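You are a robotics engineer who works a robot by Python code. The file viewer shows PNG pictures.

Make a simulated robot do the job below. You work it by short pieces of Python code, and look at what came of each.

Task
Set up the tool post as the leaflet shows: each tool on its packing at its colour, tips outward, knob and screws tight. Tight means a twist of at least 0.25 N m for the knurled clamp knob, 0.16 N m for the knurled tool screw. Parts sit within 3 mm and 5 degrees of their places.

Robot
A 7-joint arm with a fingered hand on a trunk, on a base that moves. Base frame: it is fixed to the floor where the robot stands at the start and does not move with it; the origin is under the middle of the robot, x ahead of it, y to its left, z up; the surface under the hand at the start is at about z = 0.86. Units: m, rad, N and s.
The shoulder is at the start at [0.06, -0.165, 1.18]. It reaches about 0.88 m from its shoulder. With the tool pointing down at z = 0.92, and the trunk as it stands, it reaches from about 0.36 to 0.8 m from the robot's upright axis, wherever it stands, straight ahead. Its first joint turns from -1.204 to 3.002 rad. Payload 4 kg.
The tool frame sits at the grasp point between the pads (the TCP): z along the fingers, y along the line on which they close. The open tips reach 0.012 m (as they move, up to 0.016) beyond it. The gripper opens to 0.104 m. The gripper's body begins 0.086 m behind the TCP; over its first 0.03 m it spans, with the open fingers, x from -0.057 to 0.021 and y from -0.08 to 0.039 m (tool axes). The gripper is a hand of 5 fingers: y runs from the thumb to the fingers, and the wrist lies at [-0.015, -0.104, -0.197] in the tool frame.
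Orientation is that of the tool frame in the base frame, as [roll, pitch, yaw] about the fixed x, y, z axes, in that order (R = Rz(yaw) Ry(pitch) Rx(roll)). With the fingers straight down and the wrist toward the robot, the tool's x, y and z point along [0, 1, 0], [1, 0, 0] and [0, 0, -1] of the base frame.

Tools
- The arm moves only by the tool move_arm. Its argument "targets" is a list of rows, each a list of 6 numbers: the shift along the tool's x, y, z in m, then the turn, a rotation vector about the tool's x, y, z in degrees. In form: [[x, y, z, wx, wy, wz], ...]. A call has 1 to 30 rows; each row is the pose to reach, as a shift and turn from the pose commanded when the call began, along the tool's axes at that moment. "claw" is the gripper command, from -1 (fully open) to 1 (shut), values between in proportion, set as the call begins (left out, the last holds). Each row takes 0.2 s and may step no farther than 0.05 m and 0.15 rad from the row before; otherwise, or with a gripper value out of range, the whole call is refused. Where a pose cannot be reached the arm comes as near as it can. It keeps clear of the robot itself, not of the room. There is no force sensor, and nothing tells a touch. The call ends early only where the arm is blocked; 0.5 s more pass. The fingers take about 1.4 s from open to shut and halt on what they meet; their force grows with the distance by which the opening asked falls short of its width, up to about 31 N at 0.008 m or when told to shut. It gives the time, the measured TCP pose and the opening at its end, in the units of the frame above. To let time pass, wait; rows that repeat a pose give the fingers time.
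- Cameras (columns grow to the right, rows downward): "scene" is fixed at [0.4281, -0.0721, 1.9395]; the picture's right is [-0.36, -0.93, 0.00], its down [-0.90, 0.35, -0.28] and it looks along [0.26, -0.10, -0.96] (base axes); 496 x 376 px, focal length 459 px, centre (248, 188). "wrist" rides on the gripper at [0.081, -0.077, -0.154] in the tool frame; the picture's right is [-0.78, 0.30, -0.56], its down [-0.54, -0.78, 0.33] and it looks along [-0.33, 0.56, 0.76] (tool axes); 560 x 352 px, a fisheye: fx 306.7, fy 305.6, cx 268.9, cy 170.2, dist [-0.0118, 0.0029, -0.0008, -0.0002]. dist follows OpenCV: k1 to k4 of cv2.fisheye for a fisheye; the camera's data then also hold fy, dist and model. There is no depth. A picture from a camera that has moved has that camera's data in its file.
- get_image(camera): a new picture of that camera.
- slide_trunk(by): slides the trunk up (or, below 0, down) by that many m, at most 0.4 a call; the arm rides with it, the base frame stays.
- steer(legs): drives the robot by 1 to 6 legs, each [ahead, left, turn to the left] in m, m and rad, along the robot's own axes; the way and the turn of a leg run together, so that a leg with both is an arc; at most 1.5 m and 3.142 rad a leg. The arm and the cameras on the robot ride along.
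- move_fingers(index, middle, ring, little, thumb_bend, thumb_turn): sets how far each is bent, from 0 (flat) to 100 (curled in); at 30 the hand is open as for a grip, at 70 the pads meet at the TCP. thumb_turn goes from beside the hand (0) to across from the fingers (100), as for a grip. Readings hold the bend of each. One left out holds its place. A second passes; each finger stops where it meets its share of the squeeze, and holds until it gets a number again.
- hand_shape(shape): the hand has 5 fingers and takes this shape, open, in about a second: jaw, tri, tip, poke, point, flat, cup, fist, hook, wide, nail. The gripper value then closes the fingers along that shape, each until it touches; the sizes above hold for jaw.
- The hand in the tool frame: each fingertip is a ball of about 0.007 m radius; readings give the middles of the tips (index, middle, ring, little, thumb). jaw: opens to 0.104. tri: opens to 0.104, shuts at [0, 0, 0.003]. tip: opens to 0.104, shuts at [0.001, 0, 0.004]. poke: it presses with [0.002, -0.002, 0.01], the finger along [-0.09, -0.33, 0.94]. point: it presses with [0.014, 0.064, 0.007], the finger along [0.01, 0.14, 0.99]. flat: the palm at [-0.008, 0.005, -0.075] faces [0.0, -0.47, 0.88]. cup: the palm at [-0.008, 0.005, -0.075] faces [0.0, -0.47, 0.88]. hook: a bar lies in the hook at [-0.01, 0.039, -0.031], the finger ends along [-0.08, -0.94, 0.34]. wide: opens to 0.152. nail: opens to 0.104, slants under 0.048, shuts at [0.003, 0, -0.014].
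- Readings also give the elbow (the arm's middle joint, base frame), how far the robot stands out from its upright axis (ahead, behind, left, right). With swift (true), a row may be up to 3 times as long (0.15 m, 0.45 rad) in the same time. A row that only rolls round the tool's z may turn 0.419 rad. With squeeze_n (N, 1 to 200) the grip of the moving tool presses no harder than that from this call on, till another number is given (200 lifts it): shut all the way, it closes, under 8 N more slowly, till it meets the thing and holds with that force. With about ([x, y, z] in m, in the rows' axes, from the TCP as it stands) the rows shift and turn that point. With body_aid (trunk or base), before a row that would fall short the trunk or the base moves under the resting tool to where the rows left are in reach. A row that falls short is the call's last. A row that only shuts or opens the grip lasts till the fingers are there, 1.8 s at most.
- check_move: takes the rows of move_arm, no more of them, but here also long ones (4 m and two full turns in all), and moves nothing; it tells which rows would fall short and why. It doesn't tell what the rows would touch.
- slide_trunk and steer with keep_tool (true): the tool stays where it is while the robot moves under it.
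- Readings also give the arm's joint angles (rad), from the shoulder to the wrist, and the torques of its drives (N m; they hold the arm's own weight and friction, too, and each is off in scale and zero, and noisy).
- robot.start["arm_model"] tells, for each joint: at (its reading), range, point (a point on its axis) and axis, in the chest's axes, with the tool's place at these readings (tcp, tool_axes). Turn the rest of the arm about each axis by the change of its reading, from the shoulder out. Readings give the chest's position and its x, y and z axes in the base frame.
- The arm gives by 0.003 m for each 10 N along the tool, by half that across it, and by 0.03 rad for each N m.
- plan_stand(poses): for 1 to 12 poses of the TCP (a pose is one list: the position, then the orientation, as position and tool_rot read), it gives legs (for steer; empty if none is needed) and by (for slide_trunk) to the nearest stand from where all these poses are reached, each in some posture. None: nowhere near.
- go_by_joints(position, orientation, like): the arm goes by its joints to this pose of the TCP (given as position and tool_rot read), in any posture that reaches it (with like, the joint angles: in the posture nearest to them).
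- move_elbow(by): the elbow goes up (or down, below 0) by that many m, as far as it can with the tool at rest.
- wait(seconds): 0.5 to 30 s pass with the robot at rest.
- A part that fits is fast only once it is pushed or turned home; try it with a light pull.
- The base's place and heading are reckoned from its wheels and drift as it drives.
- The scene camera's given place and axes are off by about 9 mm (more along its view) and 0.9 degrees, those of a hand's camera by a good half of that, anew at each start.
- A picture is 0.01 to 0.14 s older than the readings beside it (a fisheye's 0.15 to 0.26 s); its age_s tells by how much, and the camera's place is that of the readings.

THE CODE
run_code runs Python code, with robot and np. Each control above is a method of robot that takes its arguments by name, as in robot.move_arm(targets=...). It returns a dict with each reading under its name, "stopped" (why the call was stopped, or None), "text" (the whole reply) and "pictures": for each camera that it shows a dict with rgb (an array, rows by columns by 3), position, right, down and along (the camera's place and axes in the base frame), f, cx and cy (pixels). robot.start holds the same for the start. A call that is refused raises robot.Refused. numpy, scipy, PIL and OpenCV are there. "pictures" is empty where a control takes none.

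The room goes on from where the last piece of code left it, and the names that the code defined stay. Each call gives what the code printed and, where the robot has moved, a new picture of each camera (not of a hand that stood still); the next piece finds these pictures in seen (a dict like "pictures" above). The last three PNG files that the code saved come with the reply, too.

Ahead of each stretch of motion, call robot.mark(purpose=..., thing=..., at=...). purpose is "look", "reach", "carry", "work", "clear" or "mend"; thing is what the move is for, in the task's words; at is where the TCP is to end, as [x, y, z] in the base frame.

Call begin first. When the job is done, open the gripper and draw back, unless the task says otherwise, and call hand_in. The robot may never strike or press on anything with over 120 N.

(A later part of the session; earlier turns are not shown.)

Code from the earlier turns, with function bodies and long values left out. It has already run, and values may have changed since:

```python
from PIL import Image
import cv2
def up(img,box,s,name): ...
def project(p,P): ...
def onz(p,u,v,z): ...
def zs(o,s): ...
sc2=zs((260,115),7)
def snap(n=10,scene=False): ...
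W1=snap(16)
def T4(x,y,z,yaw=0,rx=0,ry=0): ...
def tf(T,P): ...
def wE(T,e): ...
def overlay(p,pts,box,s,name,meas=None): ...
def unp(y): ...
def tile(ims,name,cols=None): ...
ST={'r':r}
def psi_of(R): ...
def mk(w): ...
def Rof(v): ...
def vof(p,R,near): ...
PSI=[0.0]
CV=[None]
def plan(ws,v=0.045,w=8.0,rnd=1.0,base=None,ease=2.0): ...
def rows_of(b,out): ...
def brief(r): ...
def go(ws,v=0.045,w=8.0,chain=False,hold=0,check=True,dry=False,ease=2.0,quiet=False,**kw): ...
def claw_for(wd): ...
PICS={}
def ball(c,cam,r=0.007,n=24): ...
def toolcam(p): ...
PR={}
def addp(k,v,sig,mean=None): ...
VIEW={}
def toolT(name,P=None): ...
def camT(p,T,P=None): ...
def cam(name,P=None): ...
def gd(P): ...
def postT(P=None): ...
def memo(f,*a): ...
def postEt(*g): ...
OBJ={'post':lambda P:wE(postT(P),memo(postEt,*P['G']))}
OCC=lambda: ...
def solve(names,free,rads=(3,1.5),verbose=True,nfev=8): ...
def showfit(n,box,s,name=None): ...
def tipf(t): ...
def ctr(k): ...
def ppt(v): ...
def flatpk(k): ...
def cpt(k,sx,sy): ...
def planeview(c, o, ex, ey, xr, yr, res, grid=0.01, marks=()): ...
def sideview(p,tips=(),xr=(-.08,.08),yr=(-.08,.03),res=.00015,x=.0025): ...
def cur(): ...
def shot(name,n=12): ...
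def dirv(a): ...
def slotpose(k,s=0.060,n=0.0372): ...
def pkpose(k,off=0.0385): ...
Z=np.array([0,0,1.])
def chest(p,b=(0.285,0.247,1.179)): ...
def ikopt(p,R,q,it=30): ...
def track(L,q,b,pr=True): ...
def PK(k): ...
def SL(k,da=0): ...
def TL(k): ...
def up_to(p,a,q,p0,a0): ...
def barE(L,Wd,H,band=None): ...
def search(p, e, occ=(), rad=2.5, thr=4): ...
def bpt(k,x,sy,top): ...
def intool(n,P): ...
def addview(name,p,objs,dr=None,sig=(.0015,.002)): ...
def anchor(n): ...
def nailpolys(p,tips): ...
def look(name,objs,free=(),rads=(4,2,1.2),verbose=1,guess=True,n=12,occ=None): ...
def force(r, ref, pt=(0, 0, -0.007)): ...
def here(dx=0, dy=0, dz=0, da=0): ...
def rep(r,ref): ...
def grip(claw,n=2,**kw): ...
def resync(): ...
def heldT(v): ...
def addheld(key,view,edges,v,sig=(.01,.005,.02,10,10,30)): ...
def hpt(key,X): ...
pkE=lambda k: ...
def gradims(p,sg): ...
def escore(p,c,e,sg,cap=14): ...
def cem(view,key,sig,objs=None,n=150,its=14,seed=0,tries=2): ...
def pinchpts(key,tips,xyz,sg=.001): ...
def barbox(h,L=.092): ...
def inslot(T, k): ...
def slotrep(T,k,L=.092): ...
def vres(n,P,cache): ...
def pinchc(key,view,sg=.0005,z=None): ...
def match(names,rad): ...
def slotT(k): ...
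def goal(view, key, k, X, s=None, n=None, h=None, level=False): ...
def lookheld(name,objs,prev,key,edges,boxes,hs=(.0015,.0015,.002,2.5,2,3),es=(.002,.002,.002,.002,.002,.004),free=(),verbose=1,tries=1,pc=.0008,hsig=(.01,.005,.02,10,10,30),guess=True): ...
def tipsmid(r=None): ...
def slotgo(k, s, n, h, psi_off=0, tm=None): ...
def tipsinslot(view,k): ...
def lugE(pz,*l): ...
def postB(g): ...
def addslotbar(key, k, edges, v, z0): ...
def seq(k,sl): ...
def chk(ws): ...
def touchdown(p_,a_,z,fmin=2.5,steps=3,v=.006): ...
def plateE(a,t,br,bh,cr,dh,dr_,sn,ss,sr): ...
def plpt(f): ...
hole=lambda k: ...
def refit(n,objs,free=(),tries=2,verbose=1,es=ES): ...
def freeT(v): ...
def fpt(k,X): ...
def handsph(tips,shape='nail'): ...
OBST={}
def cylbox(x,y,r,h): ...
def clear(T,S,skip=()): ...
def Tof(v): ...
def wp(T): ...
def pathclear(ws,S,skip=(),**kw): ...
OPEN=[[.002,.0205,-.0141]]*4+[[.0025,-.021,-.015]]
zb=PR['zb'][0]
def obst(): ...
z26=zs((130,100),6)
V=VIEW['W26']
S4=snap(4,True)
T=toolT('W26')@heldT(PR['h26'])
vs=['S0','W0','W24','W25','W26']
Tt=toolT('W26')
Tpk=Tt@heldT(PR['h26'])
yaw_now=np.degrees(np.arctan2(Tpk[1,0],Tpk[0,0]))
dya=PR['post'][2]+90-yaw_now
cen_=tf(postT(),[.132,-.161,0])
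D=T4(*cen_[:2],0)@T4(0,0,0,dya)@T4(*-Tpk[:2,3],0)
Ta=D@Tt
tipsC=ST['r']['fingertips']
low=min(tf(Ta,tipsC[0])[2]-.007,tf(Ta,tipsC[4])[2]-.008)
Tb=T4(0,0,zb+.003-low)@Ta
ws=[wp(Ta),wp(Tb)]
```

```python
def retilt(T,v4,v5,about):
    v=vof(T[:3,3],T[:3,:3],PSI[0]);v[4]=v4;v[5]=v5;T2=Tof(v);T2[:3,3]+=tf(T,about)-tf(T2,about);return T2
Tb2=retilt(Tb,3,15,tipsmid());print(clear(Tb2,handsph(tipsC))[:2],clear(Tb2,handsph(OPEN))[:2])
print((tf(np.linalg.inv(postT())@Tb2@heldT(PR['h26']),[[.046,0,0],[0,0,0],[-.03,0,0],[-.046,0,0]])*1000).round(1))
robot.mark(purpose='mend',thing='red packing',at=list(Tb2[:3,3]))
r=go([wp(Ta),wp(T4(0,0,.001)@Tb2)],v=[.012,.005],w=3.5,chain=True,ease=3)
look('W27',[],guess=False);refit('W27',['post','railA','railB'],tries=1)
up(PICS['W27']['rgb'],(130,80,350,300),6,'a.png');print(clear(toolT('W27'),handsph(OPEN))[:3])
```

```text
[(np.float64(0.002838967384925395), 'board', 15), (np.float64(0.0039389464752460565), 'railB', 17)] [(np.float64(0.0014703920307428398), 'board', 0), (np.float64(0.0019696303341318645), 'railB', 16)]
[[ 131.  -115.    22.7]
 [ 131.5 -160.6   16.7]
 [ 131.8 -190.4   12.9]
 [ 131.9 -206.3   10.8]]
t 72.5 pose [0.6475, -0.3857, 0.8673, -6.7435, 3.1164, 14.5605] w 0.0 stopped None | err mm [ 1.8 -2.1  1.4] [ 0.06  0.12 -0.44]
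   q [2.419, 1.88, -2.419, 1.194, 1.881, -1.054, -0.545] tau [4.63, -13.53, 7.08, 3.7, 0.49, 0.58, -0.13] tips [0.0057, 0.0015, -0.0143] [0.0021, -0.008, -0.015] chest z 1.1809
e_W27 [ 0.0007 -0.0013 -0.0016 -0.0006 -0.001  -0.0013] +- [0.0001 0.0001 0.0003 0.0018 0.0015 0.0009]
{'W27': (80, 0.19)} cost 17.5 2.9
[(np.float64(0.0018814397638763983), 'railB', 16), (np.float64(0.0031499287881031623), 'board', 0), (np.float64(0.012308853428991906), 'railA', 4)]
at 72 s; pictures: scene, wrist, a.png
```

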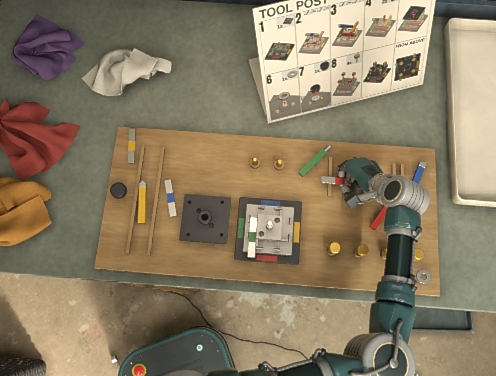

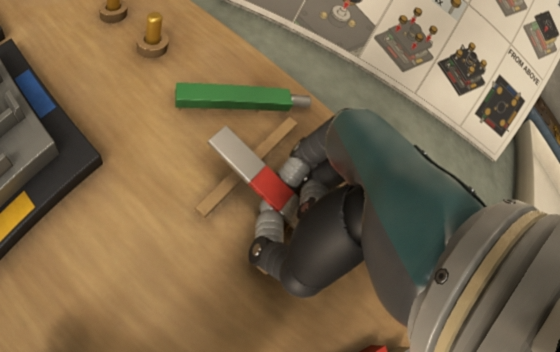

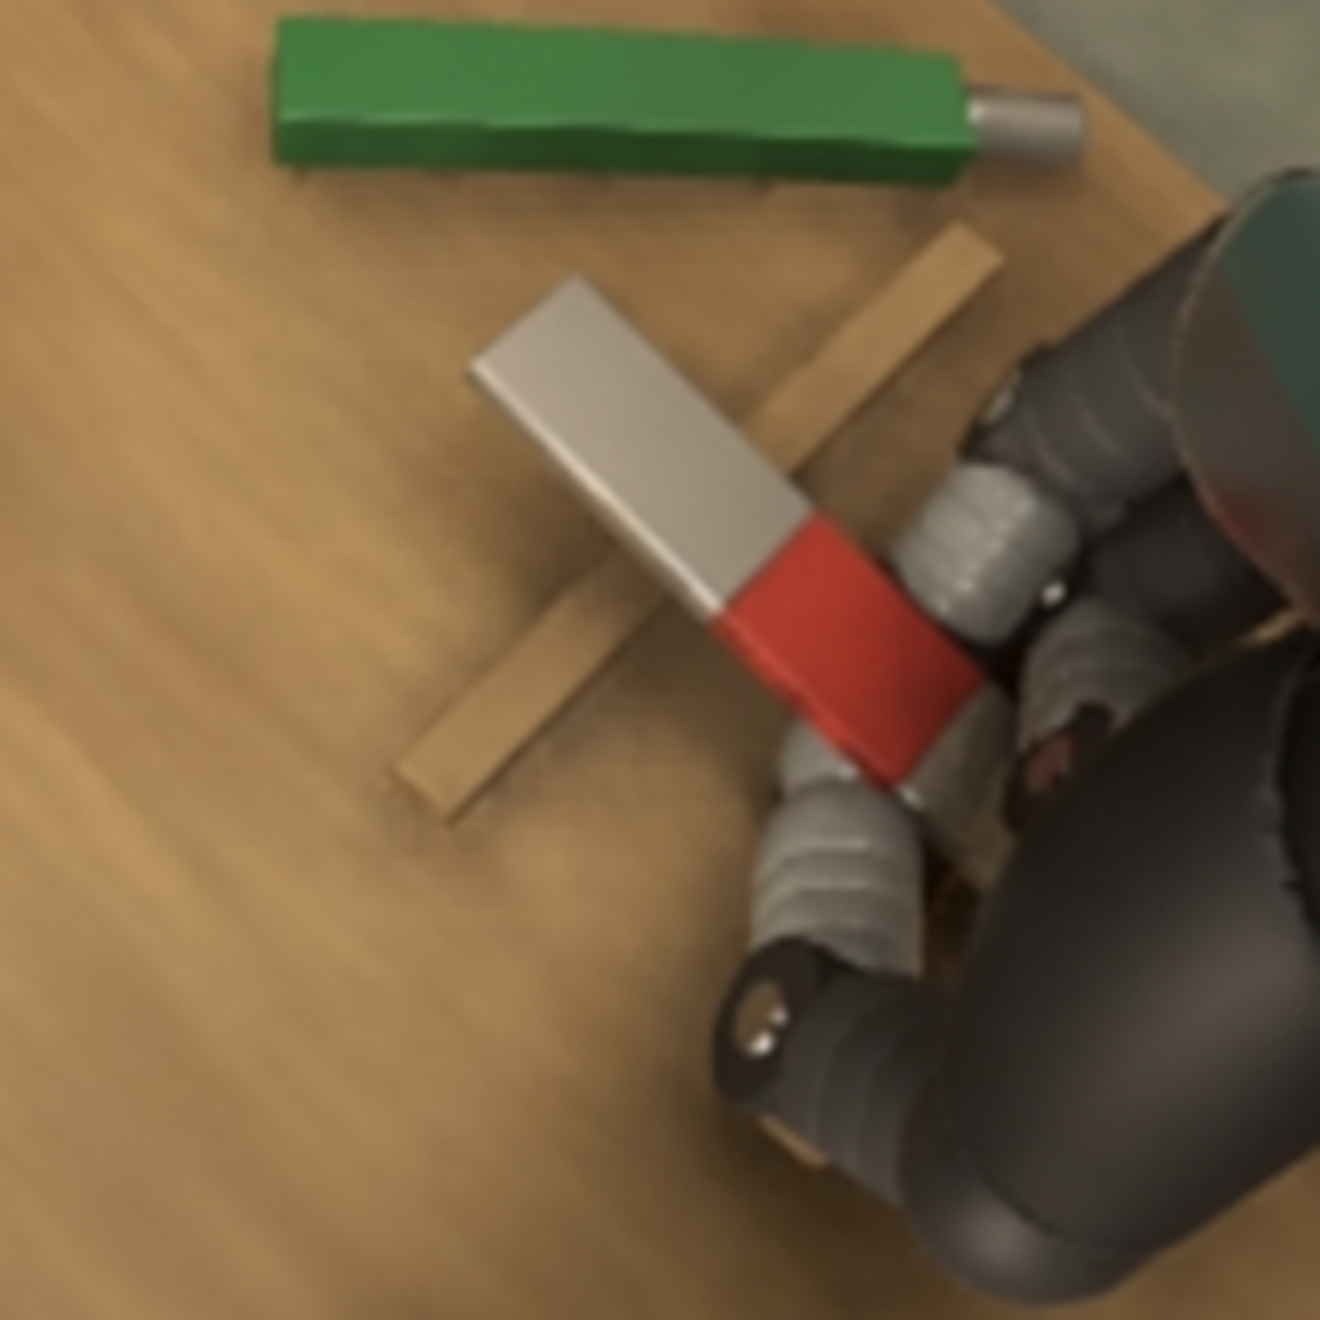

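```python
anchor('W27');T0=Tof(CV[0]);it0=tf(T0,ST['r']['fingertips'][0]);print(it0-Z*zb)
def pose_tip(tip_tool,tip_world,a,v4,v5):
    T=Tof(np.r_[0,0,0,a,v4,v5]);T[:3,3]=tip_world-T[:3,:3]@np.array(tip_tool);return T
O45=[[.002,.0285,-.0135]]*4+[[.0025,-.03,-.014]]
T1=pose_tip(O45[0],it0+.008*dirv(-25)+Z*.001,-15,20,8)
print(clear(T1,handsph(O45))[:3]);ref=ST['r']
r=go([wp(T1)],v=.008,w=4,chain=True,claw=claw_for(.044),hold=2);rep(r,ref)
look('W28',[],guess=False);up(PICS['W28']['rgb'],(130,60,370,300),5,'a.png')
```

```text
[ 0.6486 -0.3845  0.0123]
[(np.float64(0.006253930460003554), 'board', 0), (np.float64(0.012124415105766232), 'railB', 0), (np.float64(0.015391626531208031), 'railA', 4)]
t 74.5 pose [0.6265, -0.3781, 0.8805, -15.0809, 19.8989, 8.1278] w 0.0445 stopped None | err mm [1.2 2.5 0.9] [-0.08 -0.1   0.13]
   q [2.136, 1.754, -2.244, 1.274, 1.7, -1.162, -0.194] tau [4.83, -9.63, 7.11, 2.26, 0.14, 0.48, -0.09] tips [0.001, 0.0287, -0.0146] [0.0004, -0.0299, -0.0152] chest z 1.1821
z 0.8805 cmd 0.8796 F [2.1 1.9 0.4] tips [0.001, 0.0287, -0.0146] [0.0004, -0.0299, -0.0152] w 0.0445
at 75 s; pictures: scene, wrist, a.png
```

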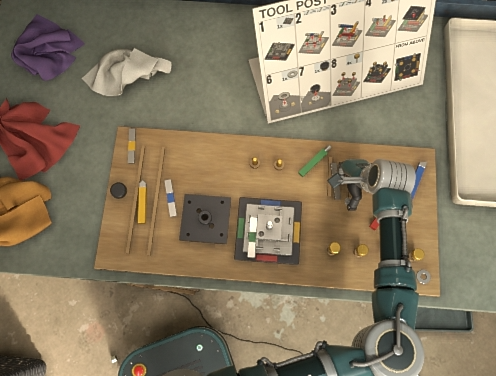

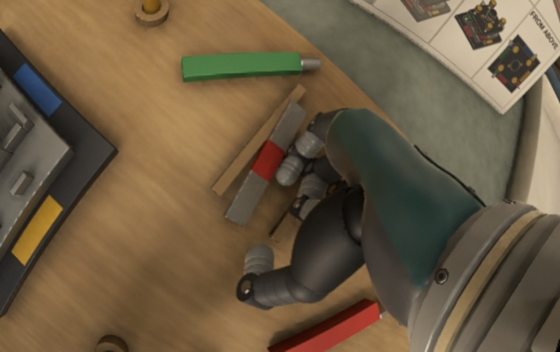

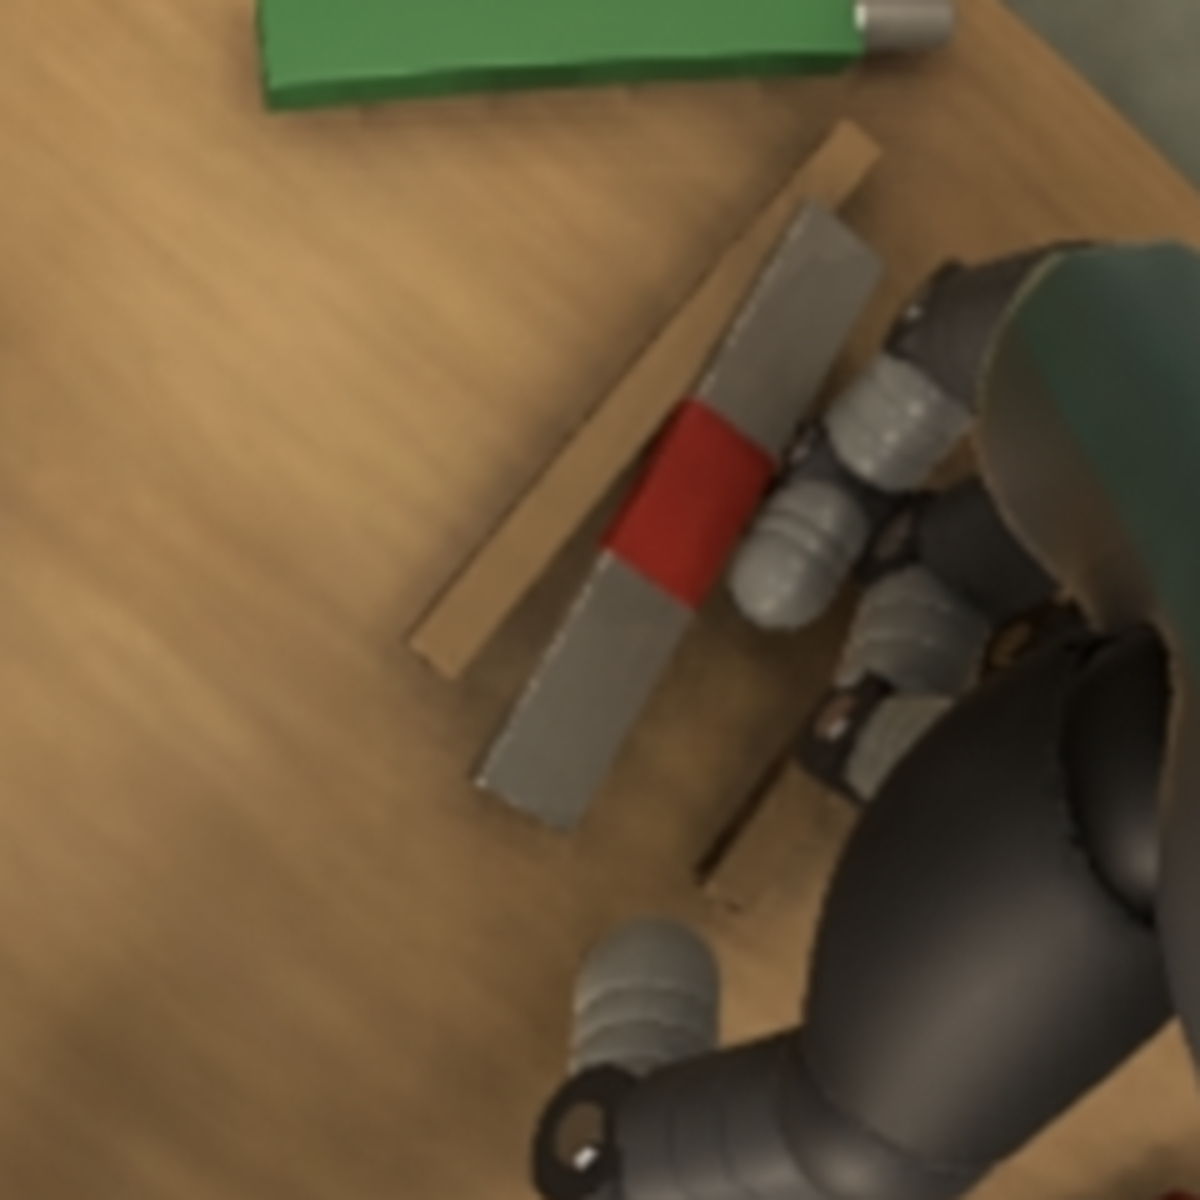

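```python
z28=zs((130,60),5);VIEW['W28']['objs']=[];refit('W28',['post','railA'],tries=2)
addp('rp5',[.66,-.38,zb+.003,-10,10,-4],[.03,.03,.005,20,20,10]);OBJ['rp5']=lambda P:wE(freeT(P['rp5']),pkE('rp')(P))
V=VIEW['W28'];V['pts']=[(fpt('rp5',X),z28(*uv),.4) for X,uv in[([.046,.008,.003],(810,197)),([.046,-.008,.003],(886,262)),([.012,.008,.003],(692,400)),([.012,-.008,.003],(776,461)),([-.012,.008,.003],(602,548)),([-.012,-.008,.003],(695,608)),([-.046,.008,.003],(476,784)),([-.046,-.008,.003],(572,832))]]
def rl(k,x,y): return lambda P,n:tf(T4(*P[k][:2],P['zb'][0],P[k][2]),[x*P['RG'][0]/2,y*P['RG'][1]/2,P['RG'][2]])
V['pts']+=[(rl('railA',-1,1),z28(409,641),.5),(rl('railA',-1,-1),z28(455,682),.5),(rl('railA',1,1),z28(848,118),.5),(rl('railA',1,-1),z28(881,152),.5),(rl('railB',-1,1),z28(703,880),.7)]
V['extra']=[lambda P:[(tf(freeT(P['rp5']),[-.046,-.008,0])[2]-P['zb'][0])/.0003]]
solve(['W28','W25','W24','S0'],['rp5','railA','railB','RG'],(0,0,1.5))
Pi=np.linalg.inv(postT())
for x in(.046,0,-.046): print(x,(tf(Pi@freeT(PR['rp5']),[[x,.008,0],[x,-.008,0]])*1000).round(1).tolist())
print([tf(Pi,np.r_[PR[k][:2],zb]) for k in('railA','railB')]);print(clear(toolT('W28'),handsph(ST['r']['fingertips']))[:2])
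showfit('W28',(170,60,370,260),6,'a.png')
```

```text
e_W28 [-0.001  -0.001  -0.0011 -0.0008  0.0006  0.    ] +- [0.0001 0.0001 0.0002 0.0018 0.0016 0.0009]
{'W28': (98, 0.2)} cost 23.1 1.7
rp5 [  0.6629  -0.3745   0.8751 -15.7971  15.3487  -4.3611] +- [0.0002 0.0002 0.0005 0.2279 1.6211 0.5102]
railA [  0.6793  -0.3677 -25.1795] +- [0.0002 0.0002 0.1256]
railB [  0.6575  -0.413  -25.0317] +- [0.0003 0.0002 0.2654]
RG [0.1007 0.0076 0.0072] +- [0.0003 0.0001 0.0002]
e_W28 [-0.001  -0.001  -0.0011 -0.0005  0.0005  0.    ] +- [0.0002 0.0001 0.0003 0.0018 0.0017 0.001 ]
e_W25 [-0.0016 -0.001  -0.0006 -0.0017  0.0015  0.0031] +- [0.0001 0.     0.0001 0.0008 0.001  0.0006]
e_W24 [ 0.0007 -0.0009 -0.0007  0.0018  0.0024  0.0008] +- [0.0001 0.     0.0001 0.0009 0.001  0.0006]
{'W28': (125, 0.2), 'W25': (319, 0.27), 'W24': (337, 0.21), 'S0': (624, 0.19)} cost 451.3 13.2
0.046 [[178.2, -139.1, 11.2], [181.1, -154.3, 7.0]]
0 [[133.0, -146.7, 7.7], [135.8, -161.8, 3.5]]
-0.046 [[87.7, -154.2, 4.2], [90.6, -169.4, -0.0]]
[array([ 0.1463, -0.1411,  0.    ]), array([ 0.1459, -0.1914,  0.    ])]
[(np.float64(0.0070349842388836015), 'board', 0), (np.float64(0.011870856456480835), 'railB', 0)]
at 75 s; pictures: a.png
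```

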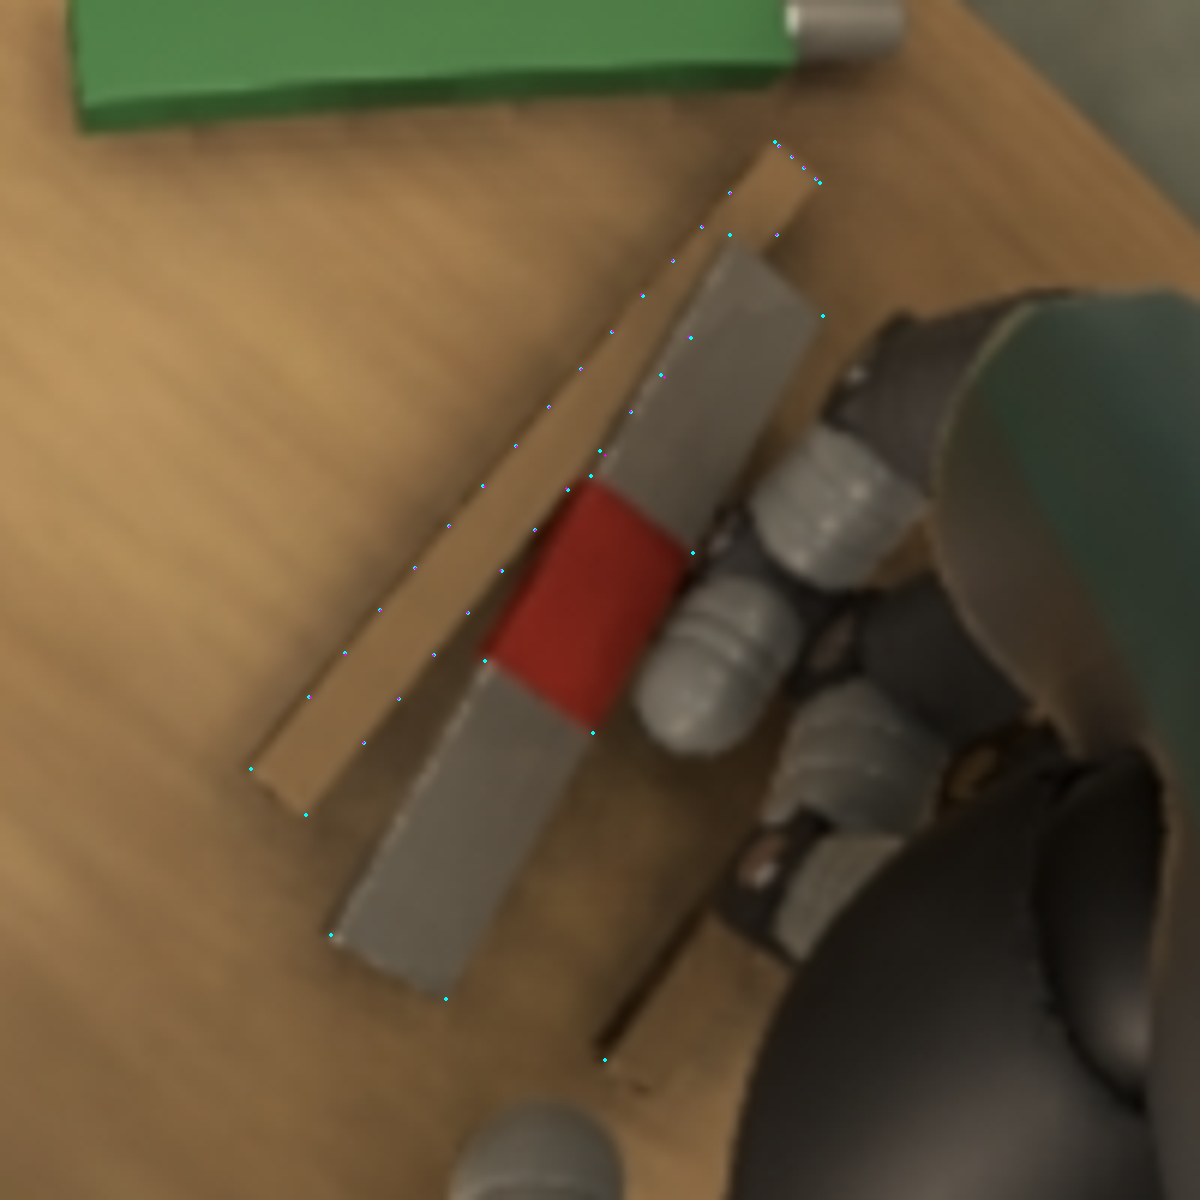

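```python
anchor('W28');T5=freeT(PR['rp5'])
def endpose(tipi,tipt,wi,wt):
    # level-x tool pose that puts the tips' line on the line wt->wi, centred
    y=(wi-wt)/np.linalg.norm(wi-wt);a=np.degrees(np.arctan2(y[1],y[0]));a+=360*np.round((PSI[0]-a)/360);d=np.array(tipi)-np.array(tipt)
    a-=np.degrees(np.arctan2(d[0],d[1]));v4=-np.degrees(np.arcsin(y[2]))-np.degrees(np.arctan2(d[2],d[1]))
    return pose_tip((np.array(tipi)+np.array(tipt))/2,(wi+wt)/2,a,v4,0)
wi=tf(T5,[.0526,.002,.003])+Z*.002;wt=tf(T5,[-.0536,.002,.003])+Z*.0023;print(wi-Z*zb,wt-Z*zb)
Te=endpose([0,.059,.003],[0,-.059,.003],wi,wt);print(wp(Te))
robot.mark(purpose='mend',thing='red packing',at=list(Te[:3,3]))
r=go([here(dz=.012),wp(T4(0,0,.03)@Te)],v=.015,w=6,chain=True,claw=-.3,quiet=True)
r=robot.hand_shape(shape='tip');ST['r']=r;brief(r);print(r['fingertips'],r['bend'])
look('W29',[],guess=False);up(PICS['W29']['rgb'],(150,60,370,340),5,'a.png')
```

```text
[ 0.7134 -0.3876  0.015 ] [ 0.6115 -0.3588  0.0072]
(array([ 0.6623, -0.3731,  0.8836]), np.float64(-15.79709213248122), np.float64(-4.199637634181844), np.float64(-2.991599314725226e-17))
t 78.0 pose [0.665, -0.3709, 0.9133, -15.6281, -3.9874, -0.0573] w 0.0924 stopped None | err mm [ 2.7  2.2 -0.3] [ 0.17  0.21 -0.06]
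   q [2.129, 1.969, -2.107, 1.614, 1.388, -0.85, -0.042] tau [2.93, -8.9, 7.57, 3.57, 0.06, 1.11, -0.13] tips [0.0011, 0.0583, 0.0028] [0.0009, -0.0593, 0.0014] chest z 1.1821
[[0.0011, 0.0583, 0.0028], [-0.0096, -0.004, -0.0469], [-0.0256, -0.007, -0.0548], [-0.0361, -0.0079, -0.0624], [0.0009, -0.0593, 0.0014]] [31.0, 93.0, 95.0, 96.0, 33.0, 97.0]
at 79 s; pictures: scene, wrist, a.png
```

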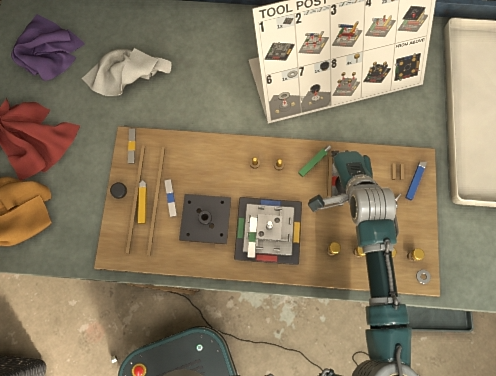

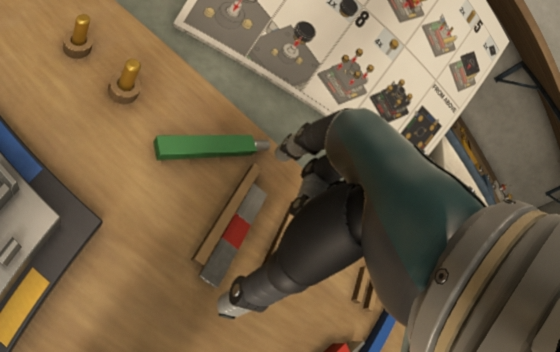

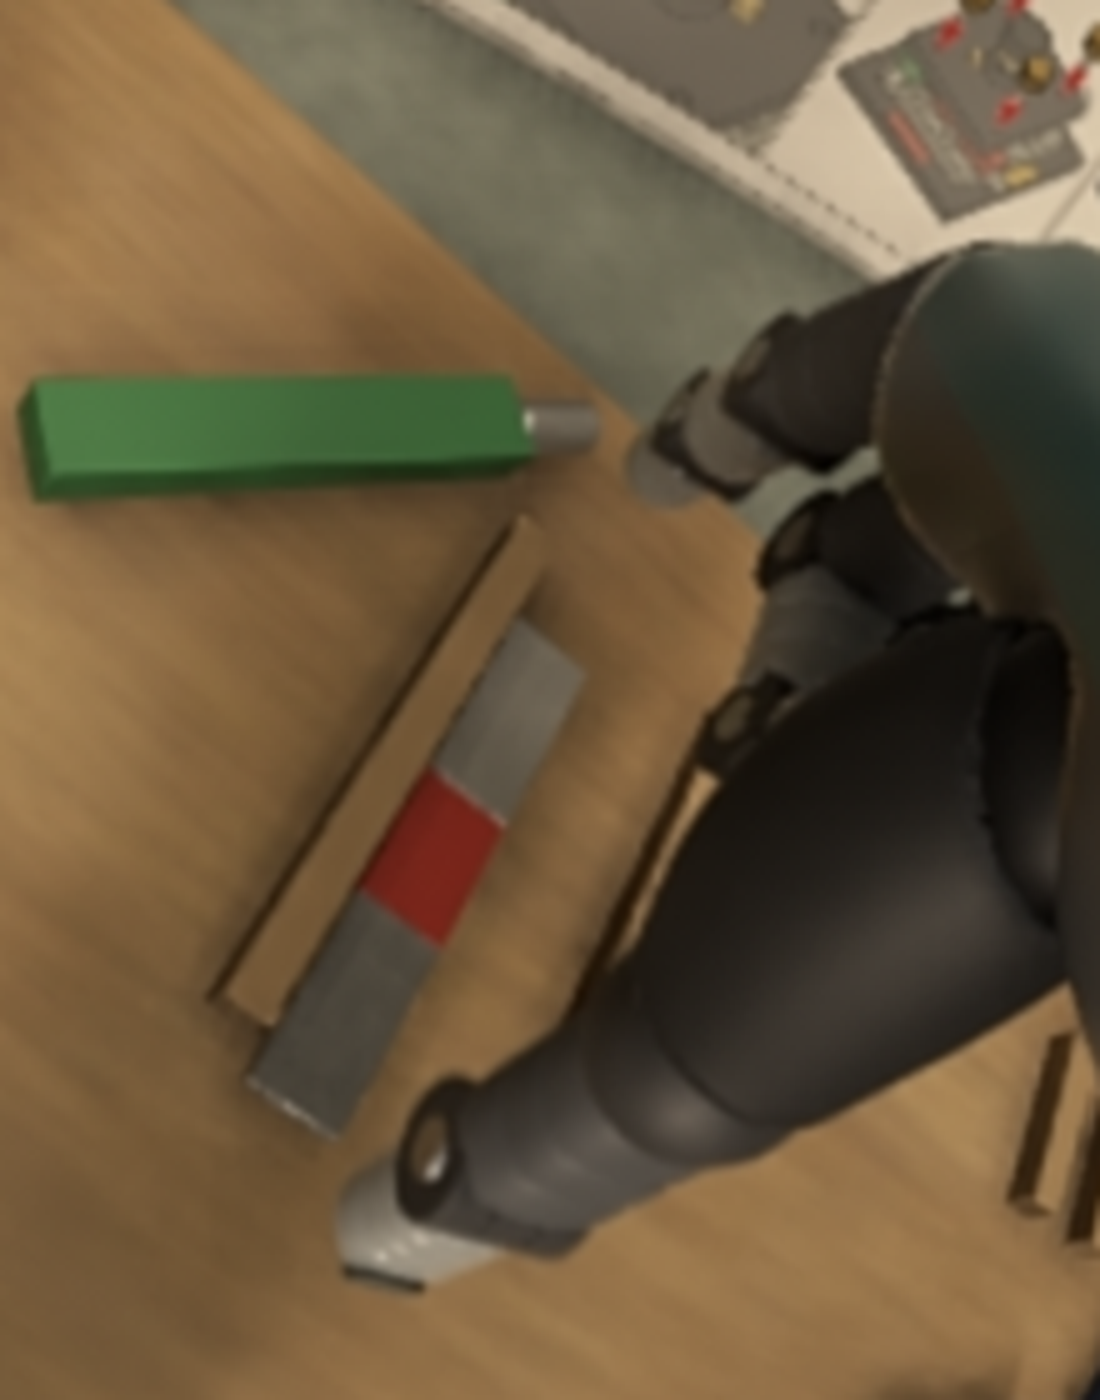

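```python
z29=zs((150,60),5)
def FINGERS(i,t):
    k=np.clip((i[1]-.007)/.051,0,1)
    return [[(i,.007),(i+[0,.011-.008*k,-.012-.004*k],.008),(i+[0,.022-.021*k,-.033-.004*k],.009),([.003,.042,-.07],.011)],[(t,.008),(t+[0,-.012+.019*k,-.018-.003*k],.0095),([.003,-.03-.012*k,-.055],.012),([.003,-.03,-.07],.02)]]
def tippolys(p,tips):
    c=camT(p,np.eye(4));out=[]
    for chain in FINGERS(np.array(tips[0]),np.array(tips[4])):
        for (a,ra),(b,rb) in zip(chain[:3],chain[1:3]):
            out.append(cv2.convexHull(project(c,np.r_[ball(np.array(a),c['position'],ra+.001),ball(np.array(b),c['position'],rb+.001)]).astype(np.float32))[:,0])
    return out
_nailpolys=nailpolys
nailpolys=lambda p,tips:(_nailpolys if ST['r']['shape']=='nail' else tippolys)(p,tips)
p=PICS['W29'];p['polys']=nailpolys(p,ST['r']['fingertips'])
refit('W29',['post','railA'],tries=2)
addp('rp6',[.66,-.375,zb+.001,-25,0,0],[.03,.03,.005,20,20,10]);OBJ['rp6']=lambda P:wE(freeT(P['rp6']),pkE('rp')(P))
V=VIEW['W29'];V['pts']=[(fpt('rp6',X),z29(*uv),.4) for X,uv in[([.046,.008,.003],(520,617)),([.046,-.008,.003],(587,671)),([.012,.008,.003],(432,768)),([.012,-.008,.003],(505,825)),([-.012,.008,.003],(362,887)),([-.012,-.008,.003],(441,945)),([-.046,.008,.003],(250,1078)),([-.046,-.008,.003],(337,1135))]]
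V['pts']+=[(rl('railA',-1,1),z29(220,988),.5),(rl('railA',-1,-1),z29(266,1026),.5),(rl('railA',1,1),z29(524,516),.5)]
V['extra']=[lambda P:[(tf(freeT(P['rp6']),[-.046,-.008,0])[2]-P['zb'][0])/.0003]]
solve(['W29'],['rp6'],(0,0))
for x in(.046,0,-.046): print(x,(tf(Pi@freeT(PR['rp6']),[[x,.008,0],[x,-.008,0]])*1000).round(1).tolist())
showfit('W29',(170,130,320,330),6,'a.png')
tile([Image.fromarray(q['rgb']).crop((205,280,255,330)).resize((700,700),Image.LANCZOS) for q in(W1,PICS['W29'])],'b.png')
```

```text
e_W29 [-0.001  -0.001  -0.0007 -0.0002 -0.0008  0.    ] +- [0.0001 0.0001 0.0003 0.0018 0.0018 0.0008]
{'W29': (76, 0.11)} cost 9.6 1.3
rp6 [  0.6637  -0.3756   0.8702 -24.8092   3.1458  -0.3537] +- [0.0002 0.0003 0.0004 0.278  1.5453 0.395 ]
e_W29 [-0.001  -0.001  -0.0006  0.     -0.0009 -0.0001] +- [0.0001 0.0001 0.0002 0.0018 0.0018 0.0007]
{'W29': (99, 0.14)} cost 23.6 1.3
0.046 [[181.5, -146.6, 1.4], [181.7, -162.5, 0.5]]
0 [[135.5, -146.9, 1.1], [135.7, -162.9, 0.3]]
-0.046 [[89.5, -147.3, 0.9], [89.7, -163.3, -0.0]]
at 79 s; pictures: a.png, b.png
```

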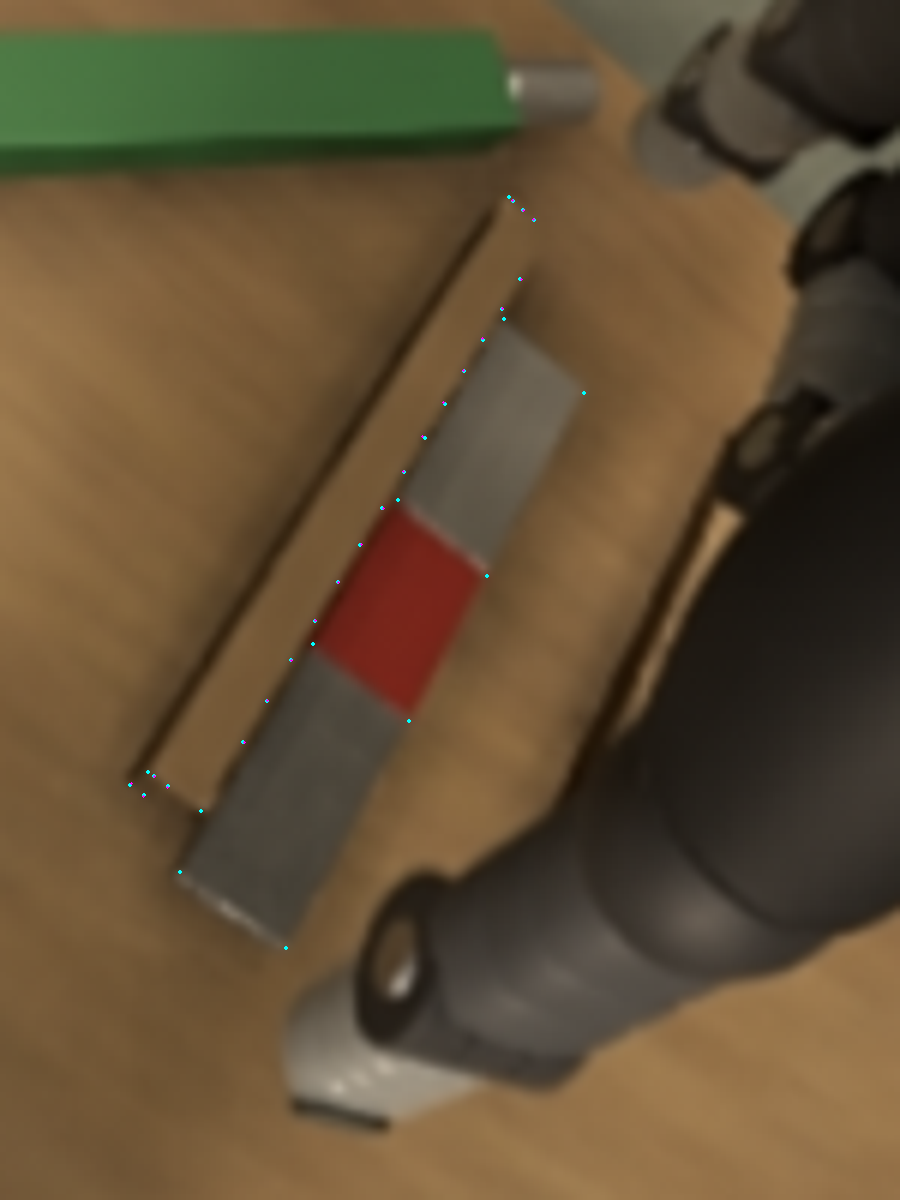

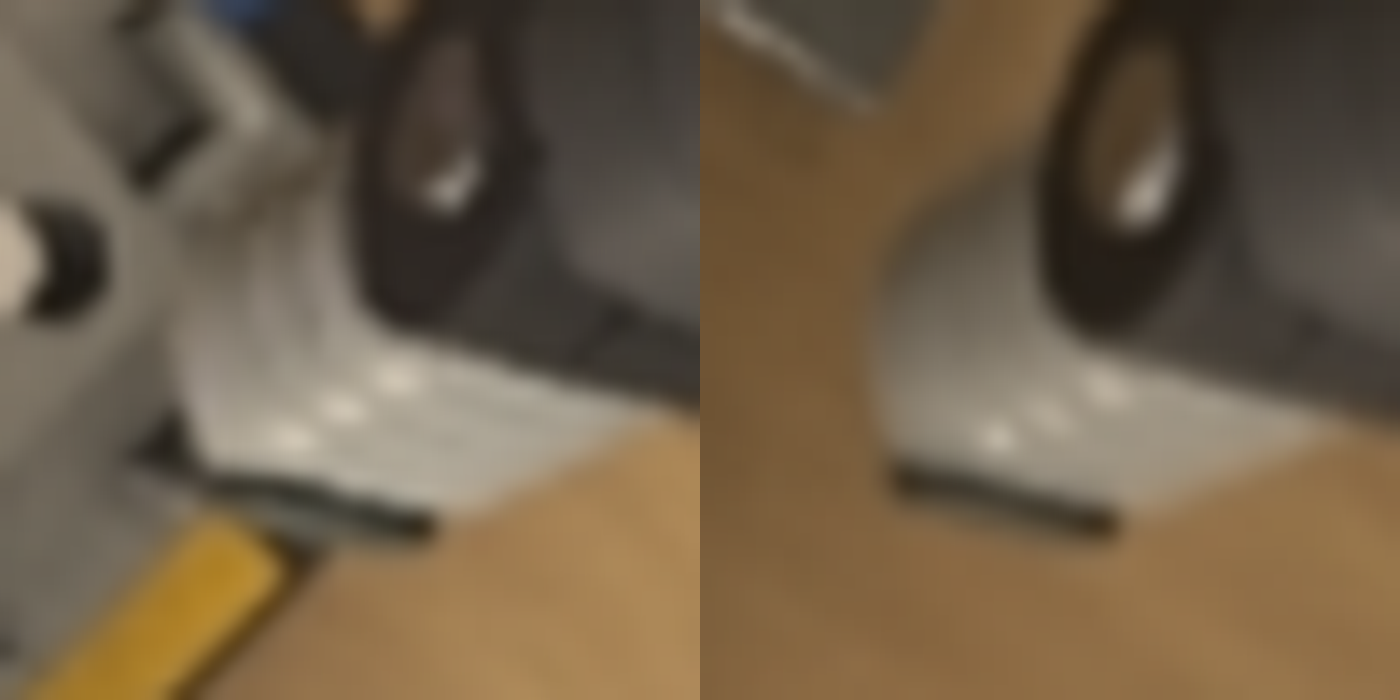

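```python
anchor('W29');T6=T4(*PR['rp6'][:2],zb,PR['rp6'][3])
wi=tf(T6,[.052,-.0005,.007]);wt=tf(T6,[-.053,-.0005,.008])
Te=endpose([.001,.0583,.0028],[.0007,-.0591,.0019],wi,wt);print(wp(Te),clear(Te,handsph(ST['r']['fingertips'],'tip'))[:4])
ref=ST['r'];r=go([wp(T4(0,0,.012)@Te),wp(T4(0,0,.002)@Te)],v=[.012,.005],chain=True,ease=1.5);rep(r,ref)
look('W30',[],guess=False);refit('W30',['post','railA','rp6'],tries=1)
print(tf(np.linalg.inv(T6)@toolT('W30'),np.array(ST['r']['fingertips'])[[0,4]]))
showfit('W30',(170,110,330,340),6,'a.png')
```

```text
(array([ 0.6631, -0.3768,  0.8793]), np.float64(-24.955605188277755), np.float64(0.10643109059226732), np.float64(1.2363673195178244e-18)) [(np.float64(-5.903869350709634e-05), 'board', 0), (np.float64(0.0026990752794204083), 'railA', 0), (np.float64(0.021492823022072532), 'gt', 3), (np.float64(0.025423369215414084), 'railB', 1)]
t 81.9 pose [0.6662, -0.3761, 0.8828, -25.1984, 0.034, 0.1719] w 0.0926 stopped None | err mm [3.1 0.7 1.5] [-0.24 -0.07  0.17]
   q [2.087, 1.901, -2.19, 1.59, 1.253, -0.815, 0.248] tau [3.62, -9.07, 7.6, 2.72, -0.06, 1.12, -0.14] tips [0.0011, 0.0583, 0.0028] [-0.0004, -0.0596, 0.0021] chest z 1.1821
z 0.8828 cmd 0.8813 F [-0.2  1.2  0.2] tips [0.0011, 0.0583, 0.0028] [-0.0004, -0.0596, 0.0021] w 0.0926
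e_W30 [-0.001  -0.001   0.0001 -0.0004 -0.0019  0.0016] +- [0.0001 0.0001 0.0002 0.0017 0.0018 0.0007]
{'W30': (88, 0.2)} cost 26.2 2.6
[[ 0.06   -0.0004  0.01  ]
 [-0.058  -0.0013  0.0105]]
at 82 s; pictures: scene, wrist, a.png
```

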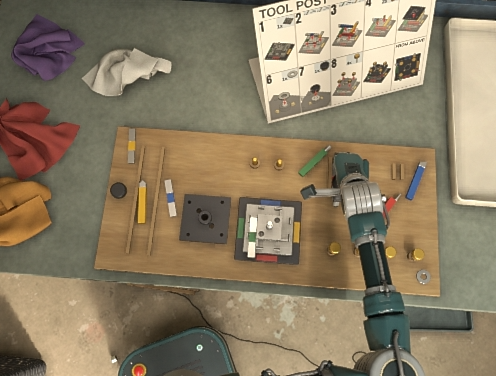

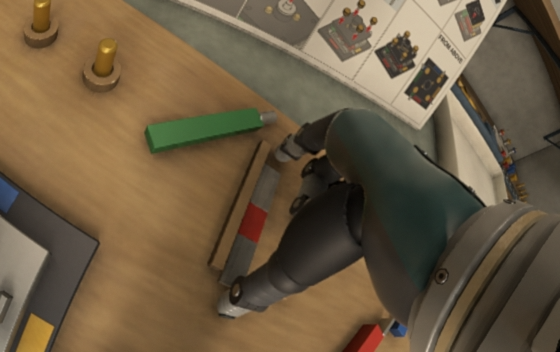

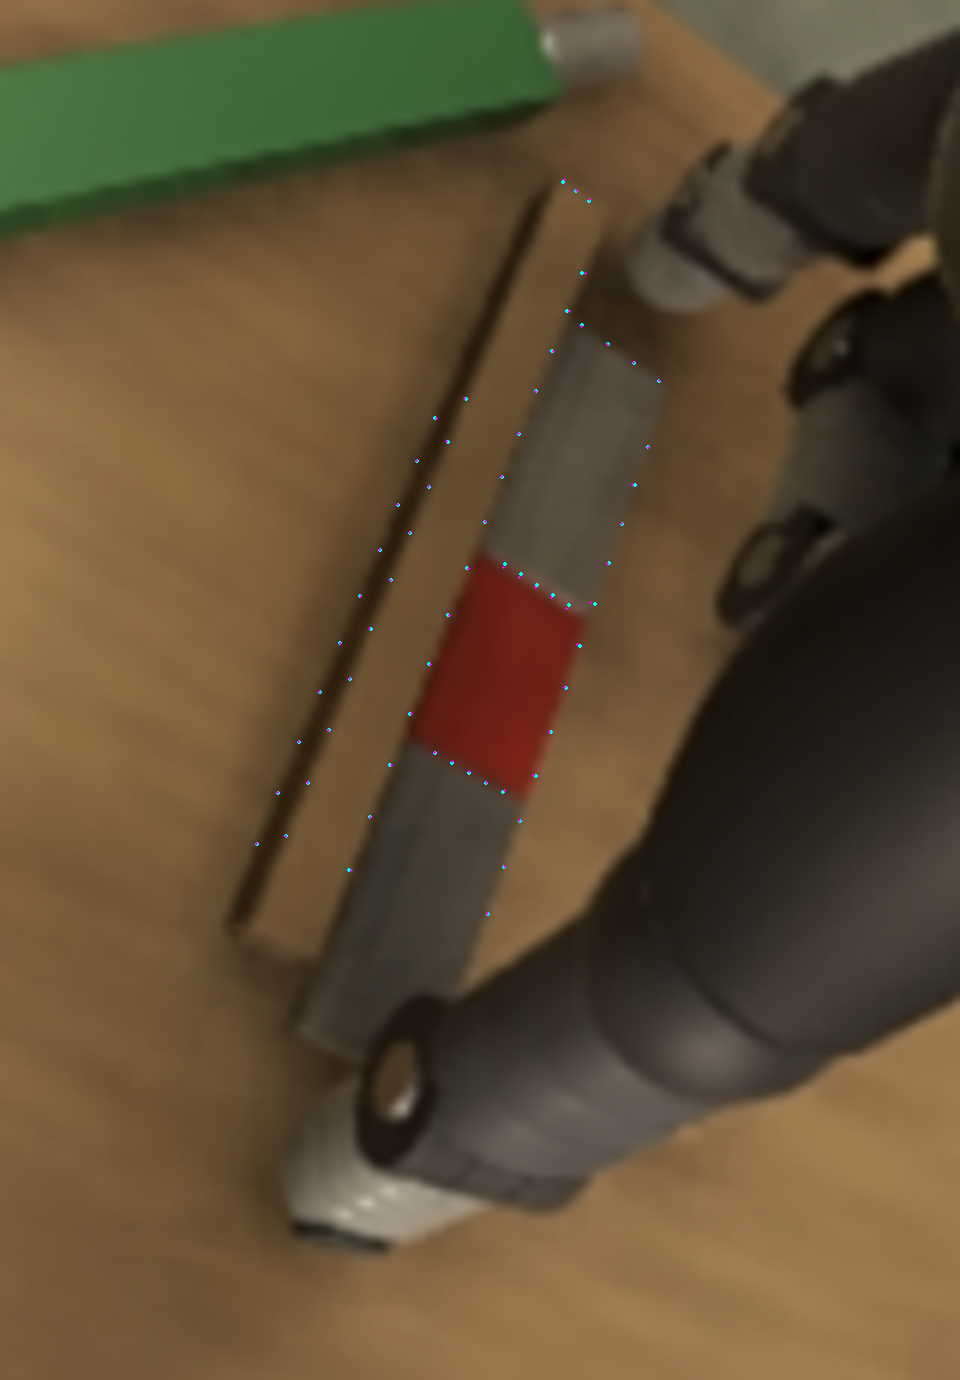

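```python
anchor('W30')
r=go([here(dx=.0007,dy=-.0012,dz=-.0045)],v=.004,chain=True,quiet=True,check=False,ease=0);rep(r,ref)
if force(r,ref)[2]<2.5: r=go([here(dz=-.001)],v=.004,chain=True,quiet=True,check=False,ease=0);rep(r,ref)
r=grip(1,2,squeeze_n=4);rep(r,ref)
look('W31',[],guess=False);refit('W31',['post','railA'],tries=1)
print(tf(np.linalg.inv(T6)@toolT('W31'),np.array(ST['r']['fingertips'])[[0,4]]))
showfit('W31',(170,110,330,340),6,'a.png')
```

```text
z 0.8803 cmd 0.8777 F [0.3 0.9 2.9] tips [0.0, 0.058, 0.0019] [0.0001, -0.0604, 0.0005] w 0.0936
t 86.2 pose [0.6655, -0.3752, 0.8803, -25.1984, 0.034, 0.1719] w 0.0803 stopped None | err mm [1.6 1.  2.6] [-0.08  0.13  0.11]
   q [2.084, 1.899, -2.196, 1.592, 1.253, -0.808, 0.251] tau [1.96, -8.02, 5.6, 1.99, -0.01, 0.43, -0.17] tips [0.0004, 0.0515, 0.0029] [0.0003, -0.052, 0.0013] chest z 1.1813
z 0.8803 cmd 0.8777 F [1.  1.1 4.3] tips [0.0004, 0.0515, 0.0029] [0.0003, -0.052, 0.0013] w 0.0803
e_W31 [-0.0001 -0.0015 -0.0008 -0.0003 -0.001   0.0015] +- [0.0001 0.0001 0.0002 0.0017 0.0019 0.0009]
{'W31': (66, 0.19)} cost 14.0 2.2
[[ 0.0518  0.0002  0.0079]
 [-0.0517  0.0008  0.0093]]
at 86 s; pictures: scene, wrist, a.png
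```

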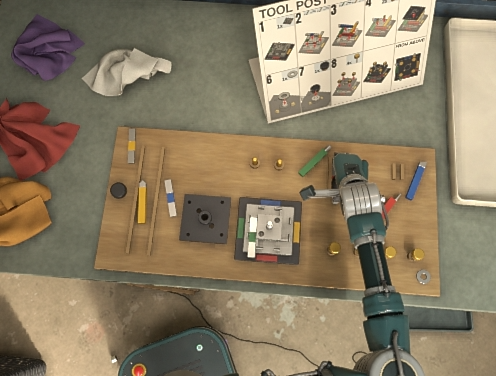

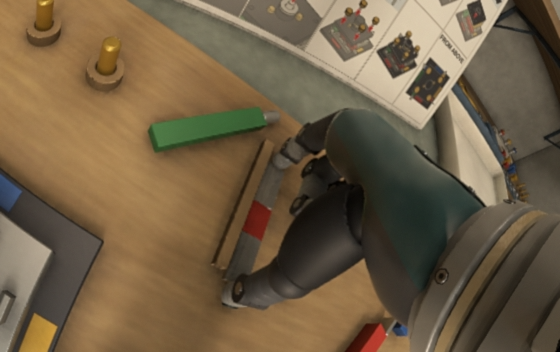

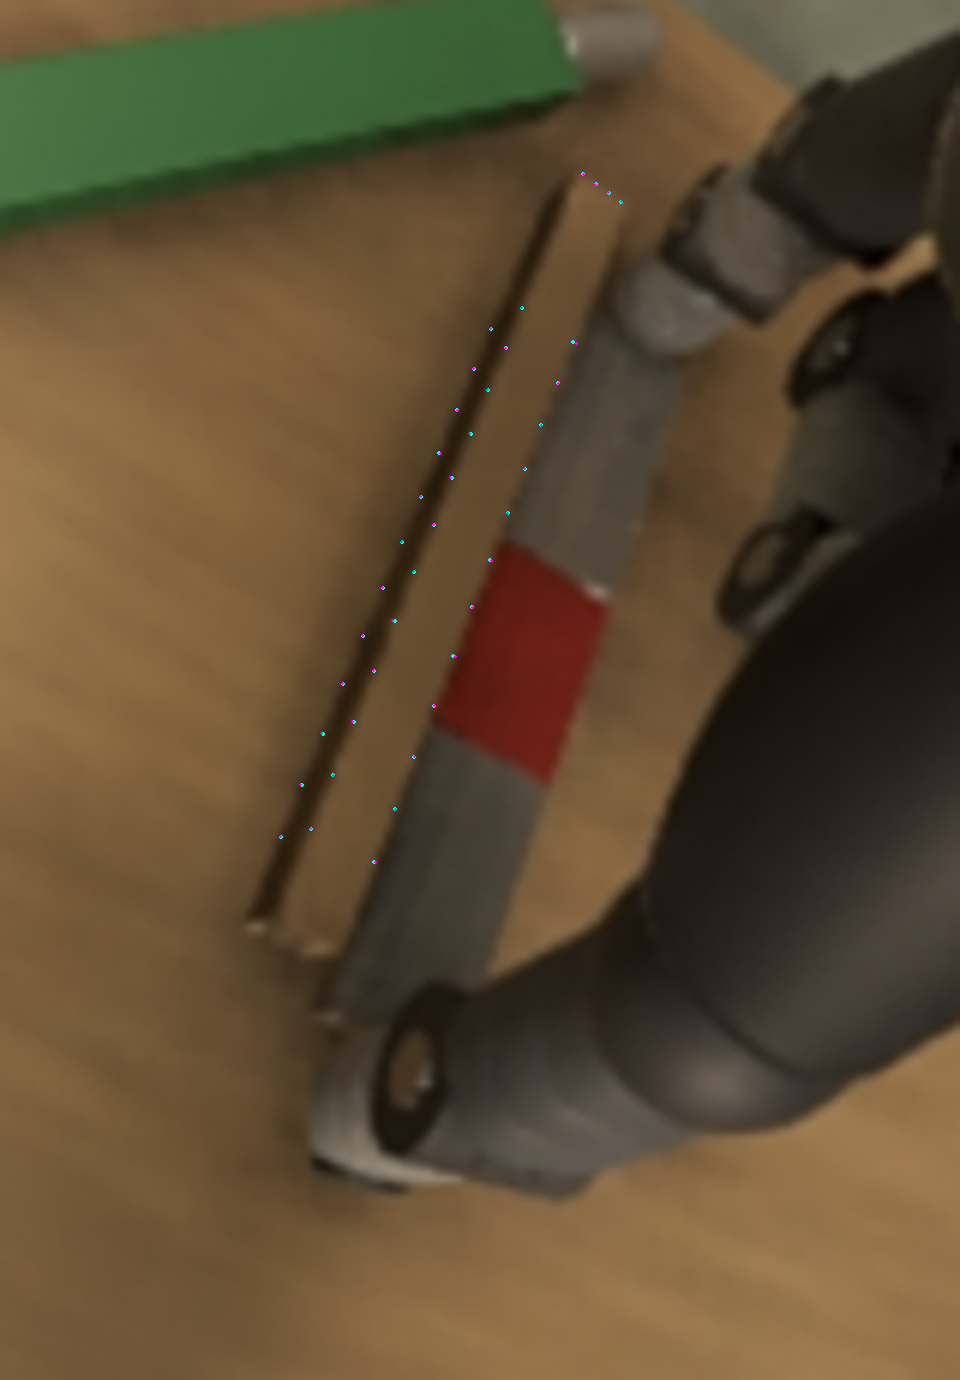

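```python
cr_=tf(postT(),[.142,-.166,0]);z0=CV[0][2]
r=go([here(dz=.008),here(dz=.0135),([cr_[0],cr_[1],z0+.0135],30,0,0)],v=[.006,.006,.01],w=12,chain=True,ease=1.5,swift=True)
look('W32',[],guess=False);up(PICS['W32']['rgb'],(140,90,340,340),5,'a.png')
```

```text
t 88.6 pose [0.6677, -0.388, 0.8919, 30.2638, 0.1485, 0.0] w 0.0379 stopped None | err mm [2.9 0.3 0.7] [0.26 0.15 0.  ]
   q [2.044, 1.641, -2.288, 1.047, 2.311, -1.121, -1.354] tau [5.51, -8.59, 5.97, 0.5, 0.28, 0.1, -0.11] tips [-0.0005, 0.0245, 0.0044] [-0.0001, -0.0281, 0.0029] chest z 1.1809
at 89 s; pictures: scene, wrist, a.png
```

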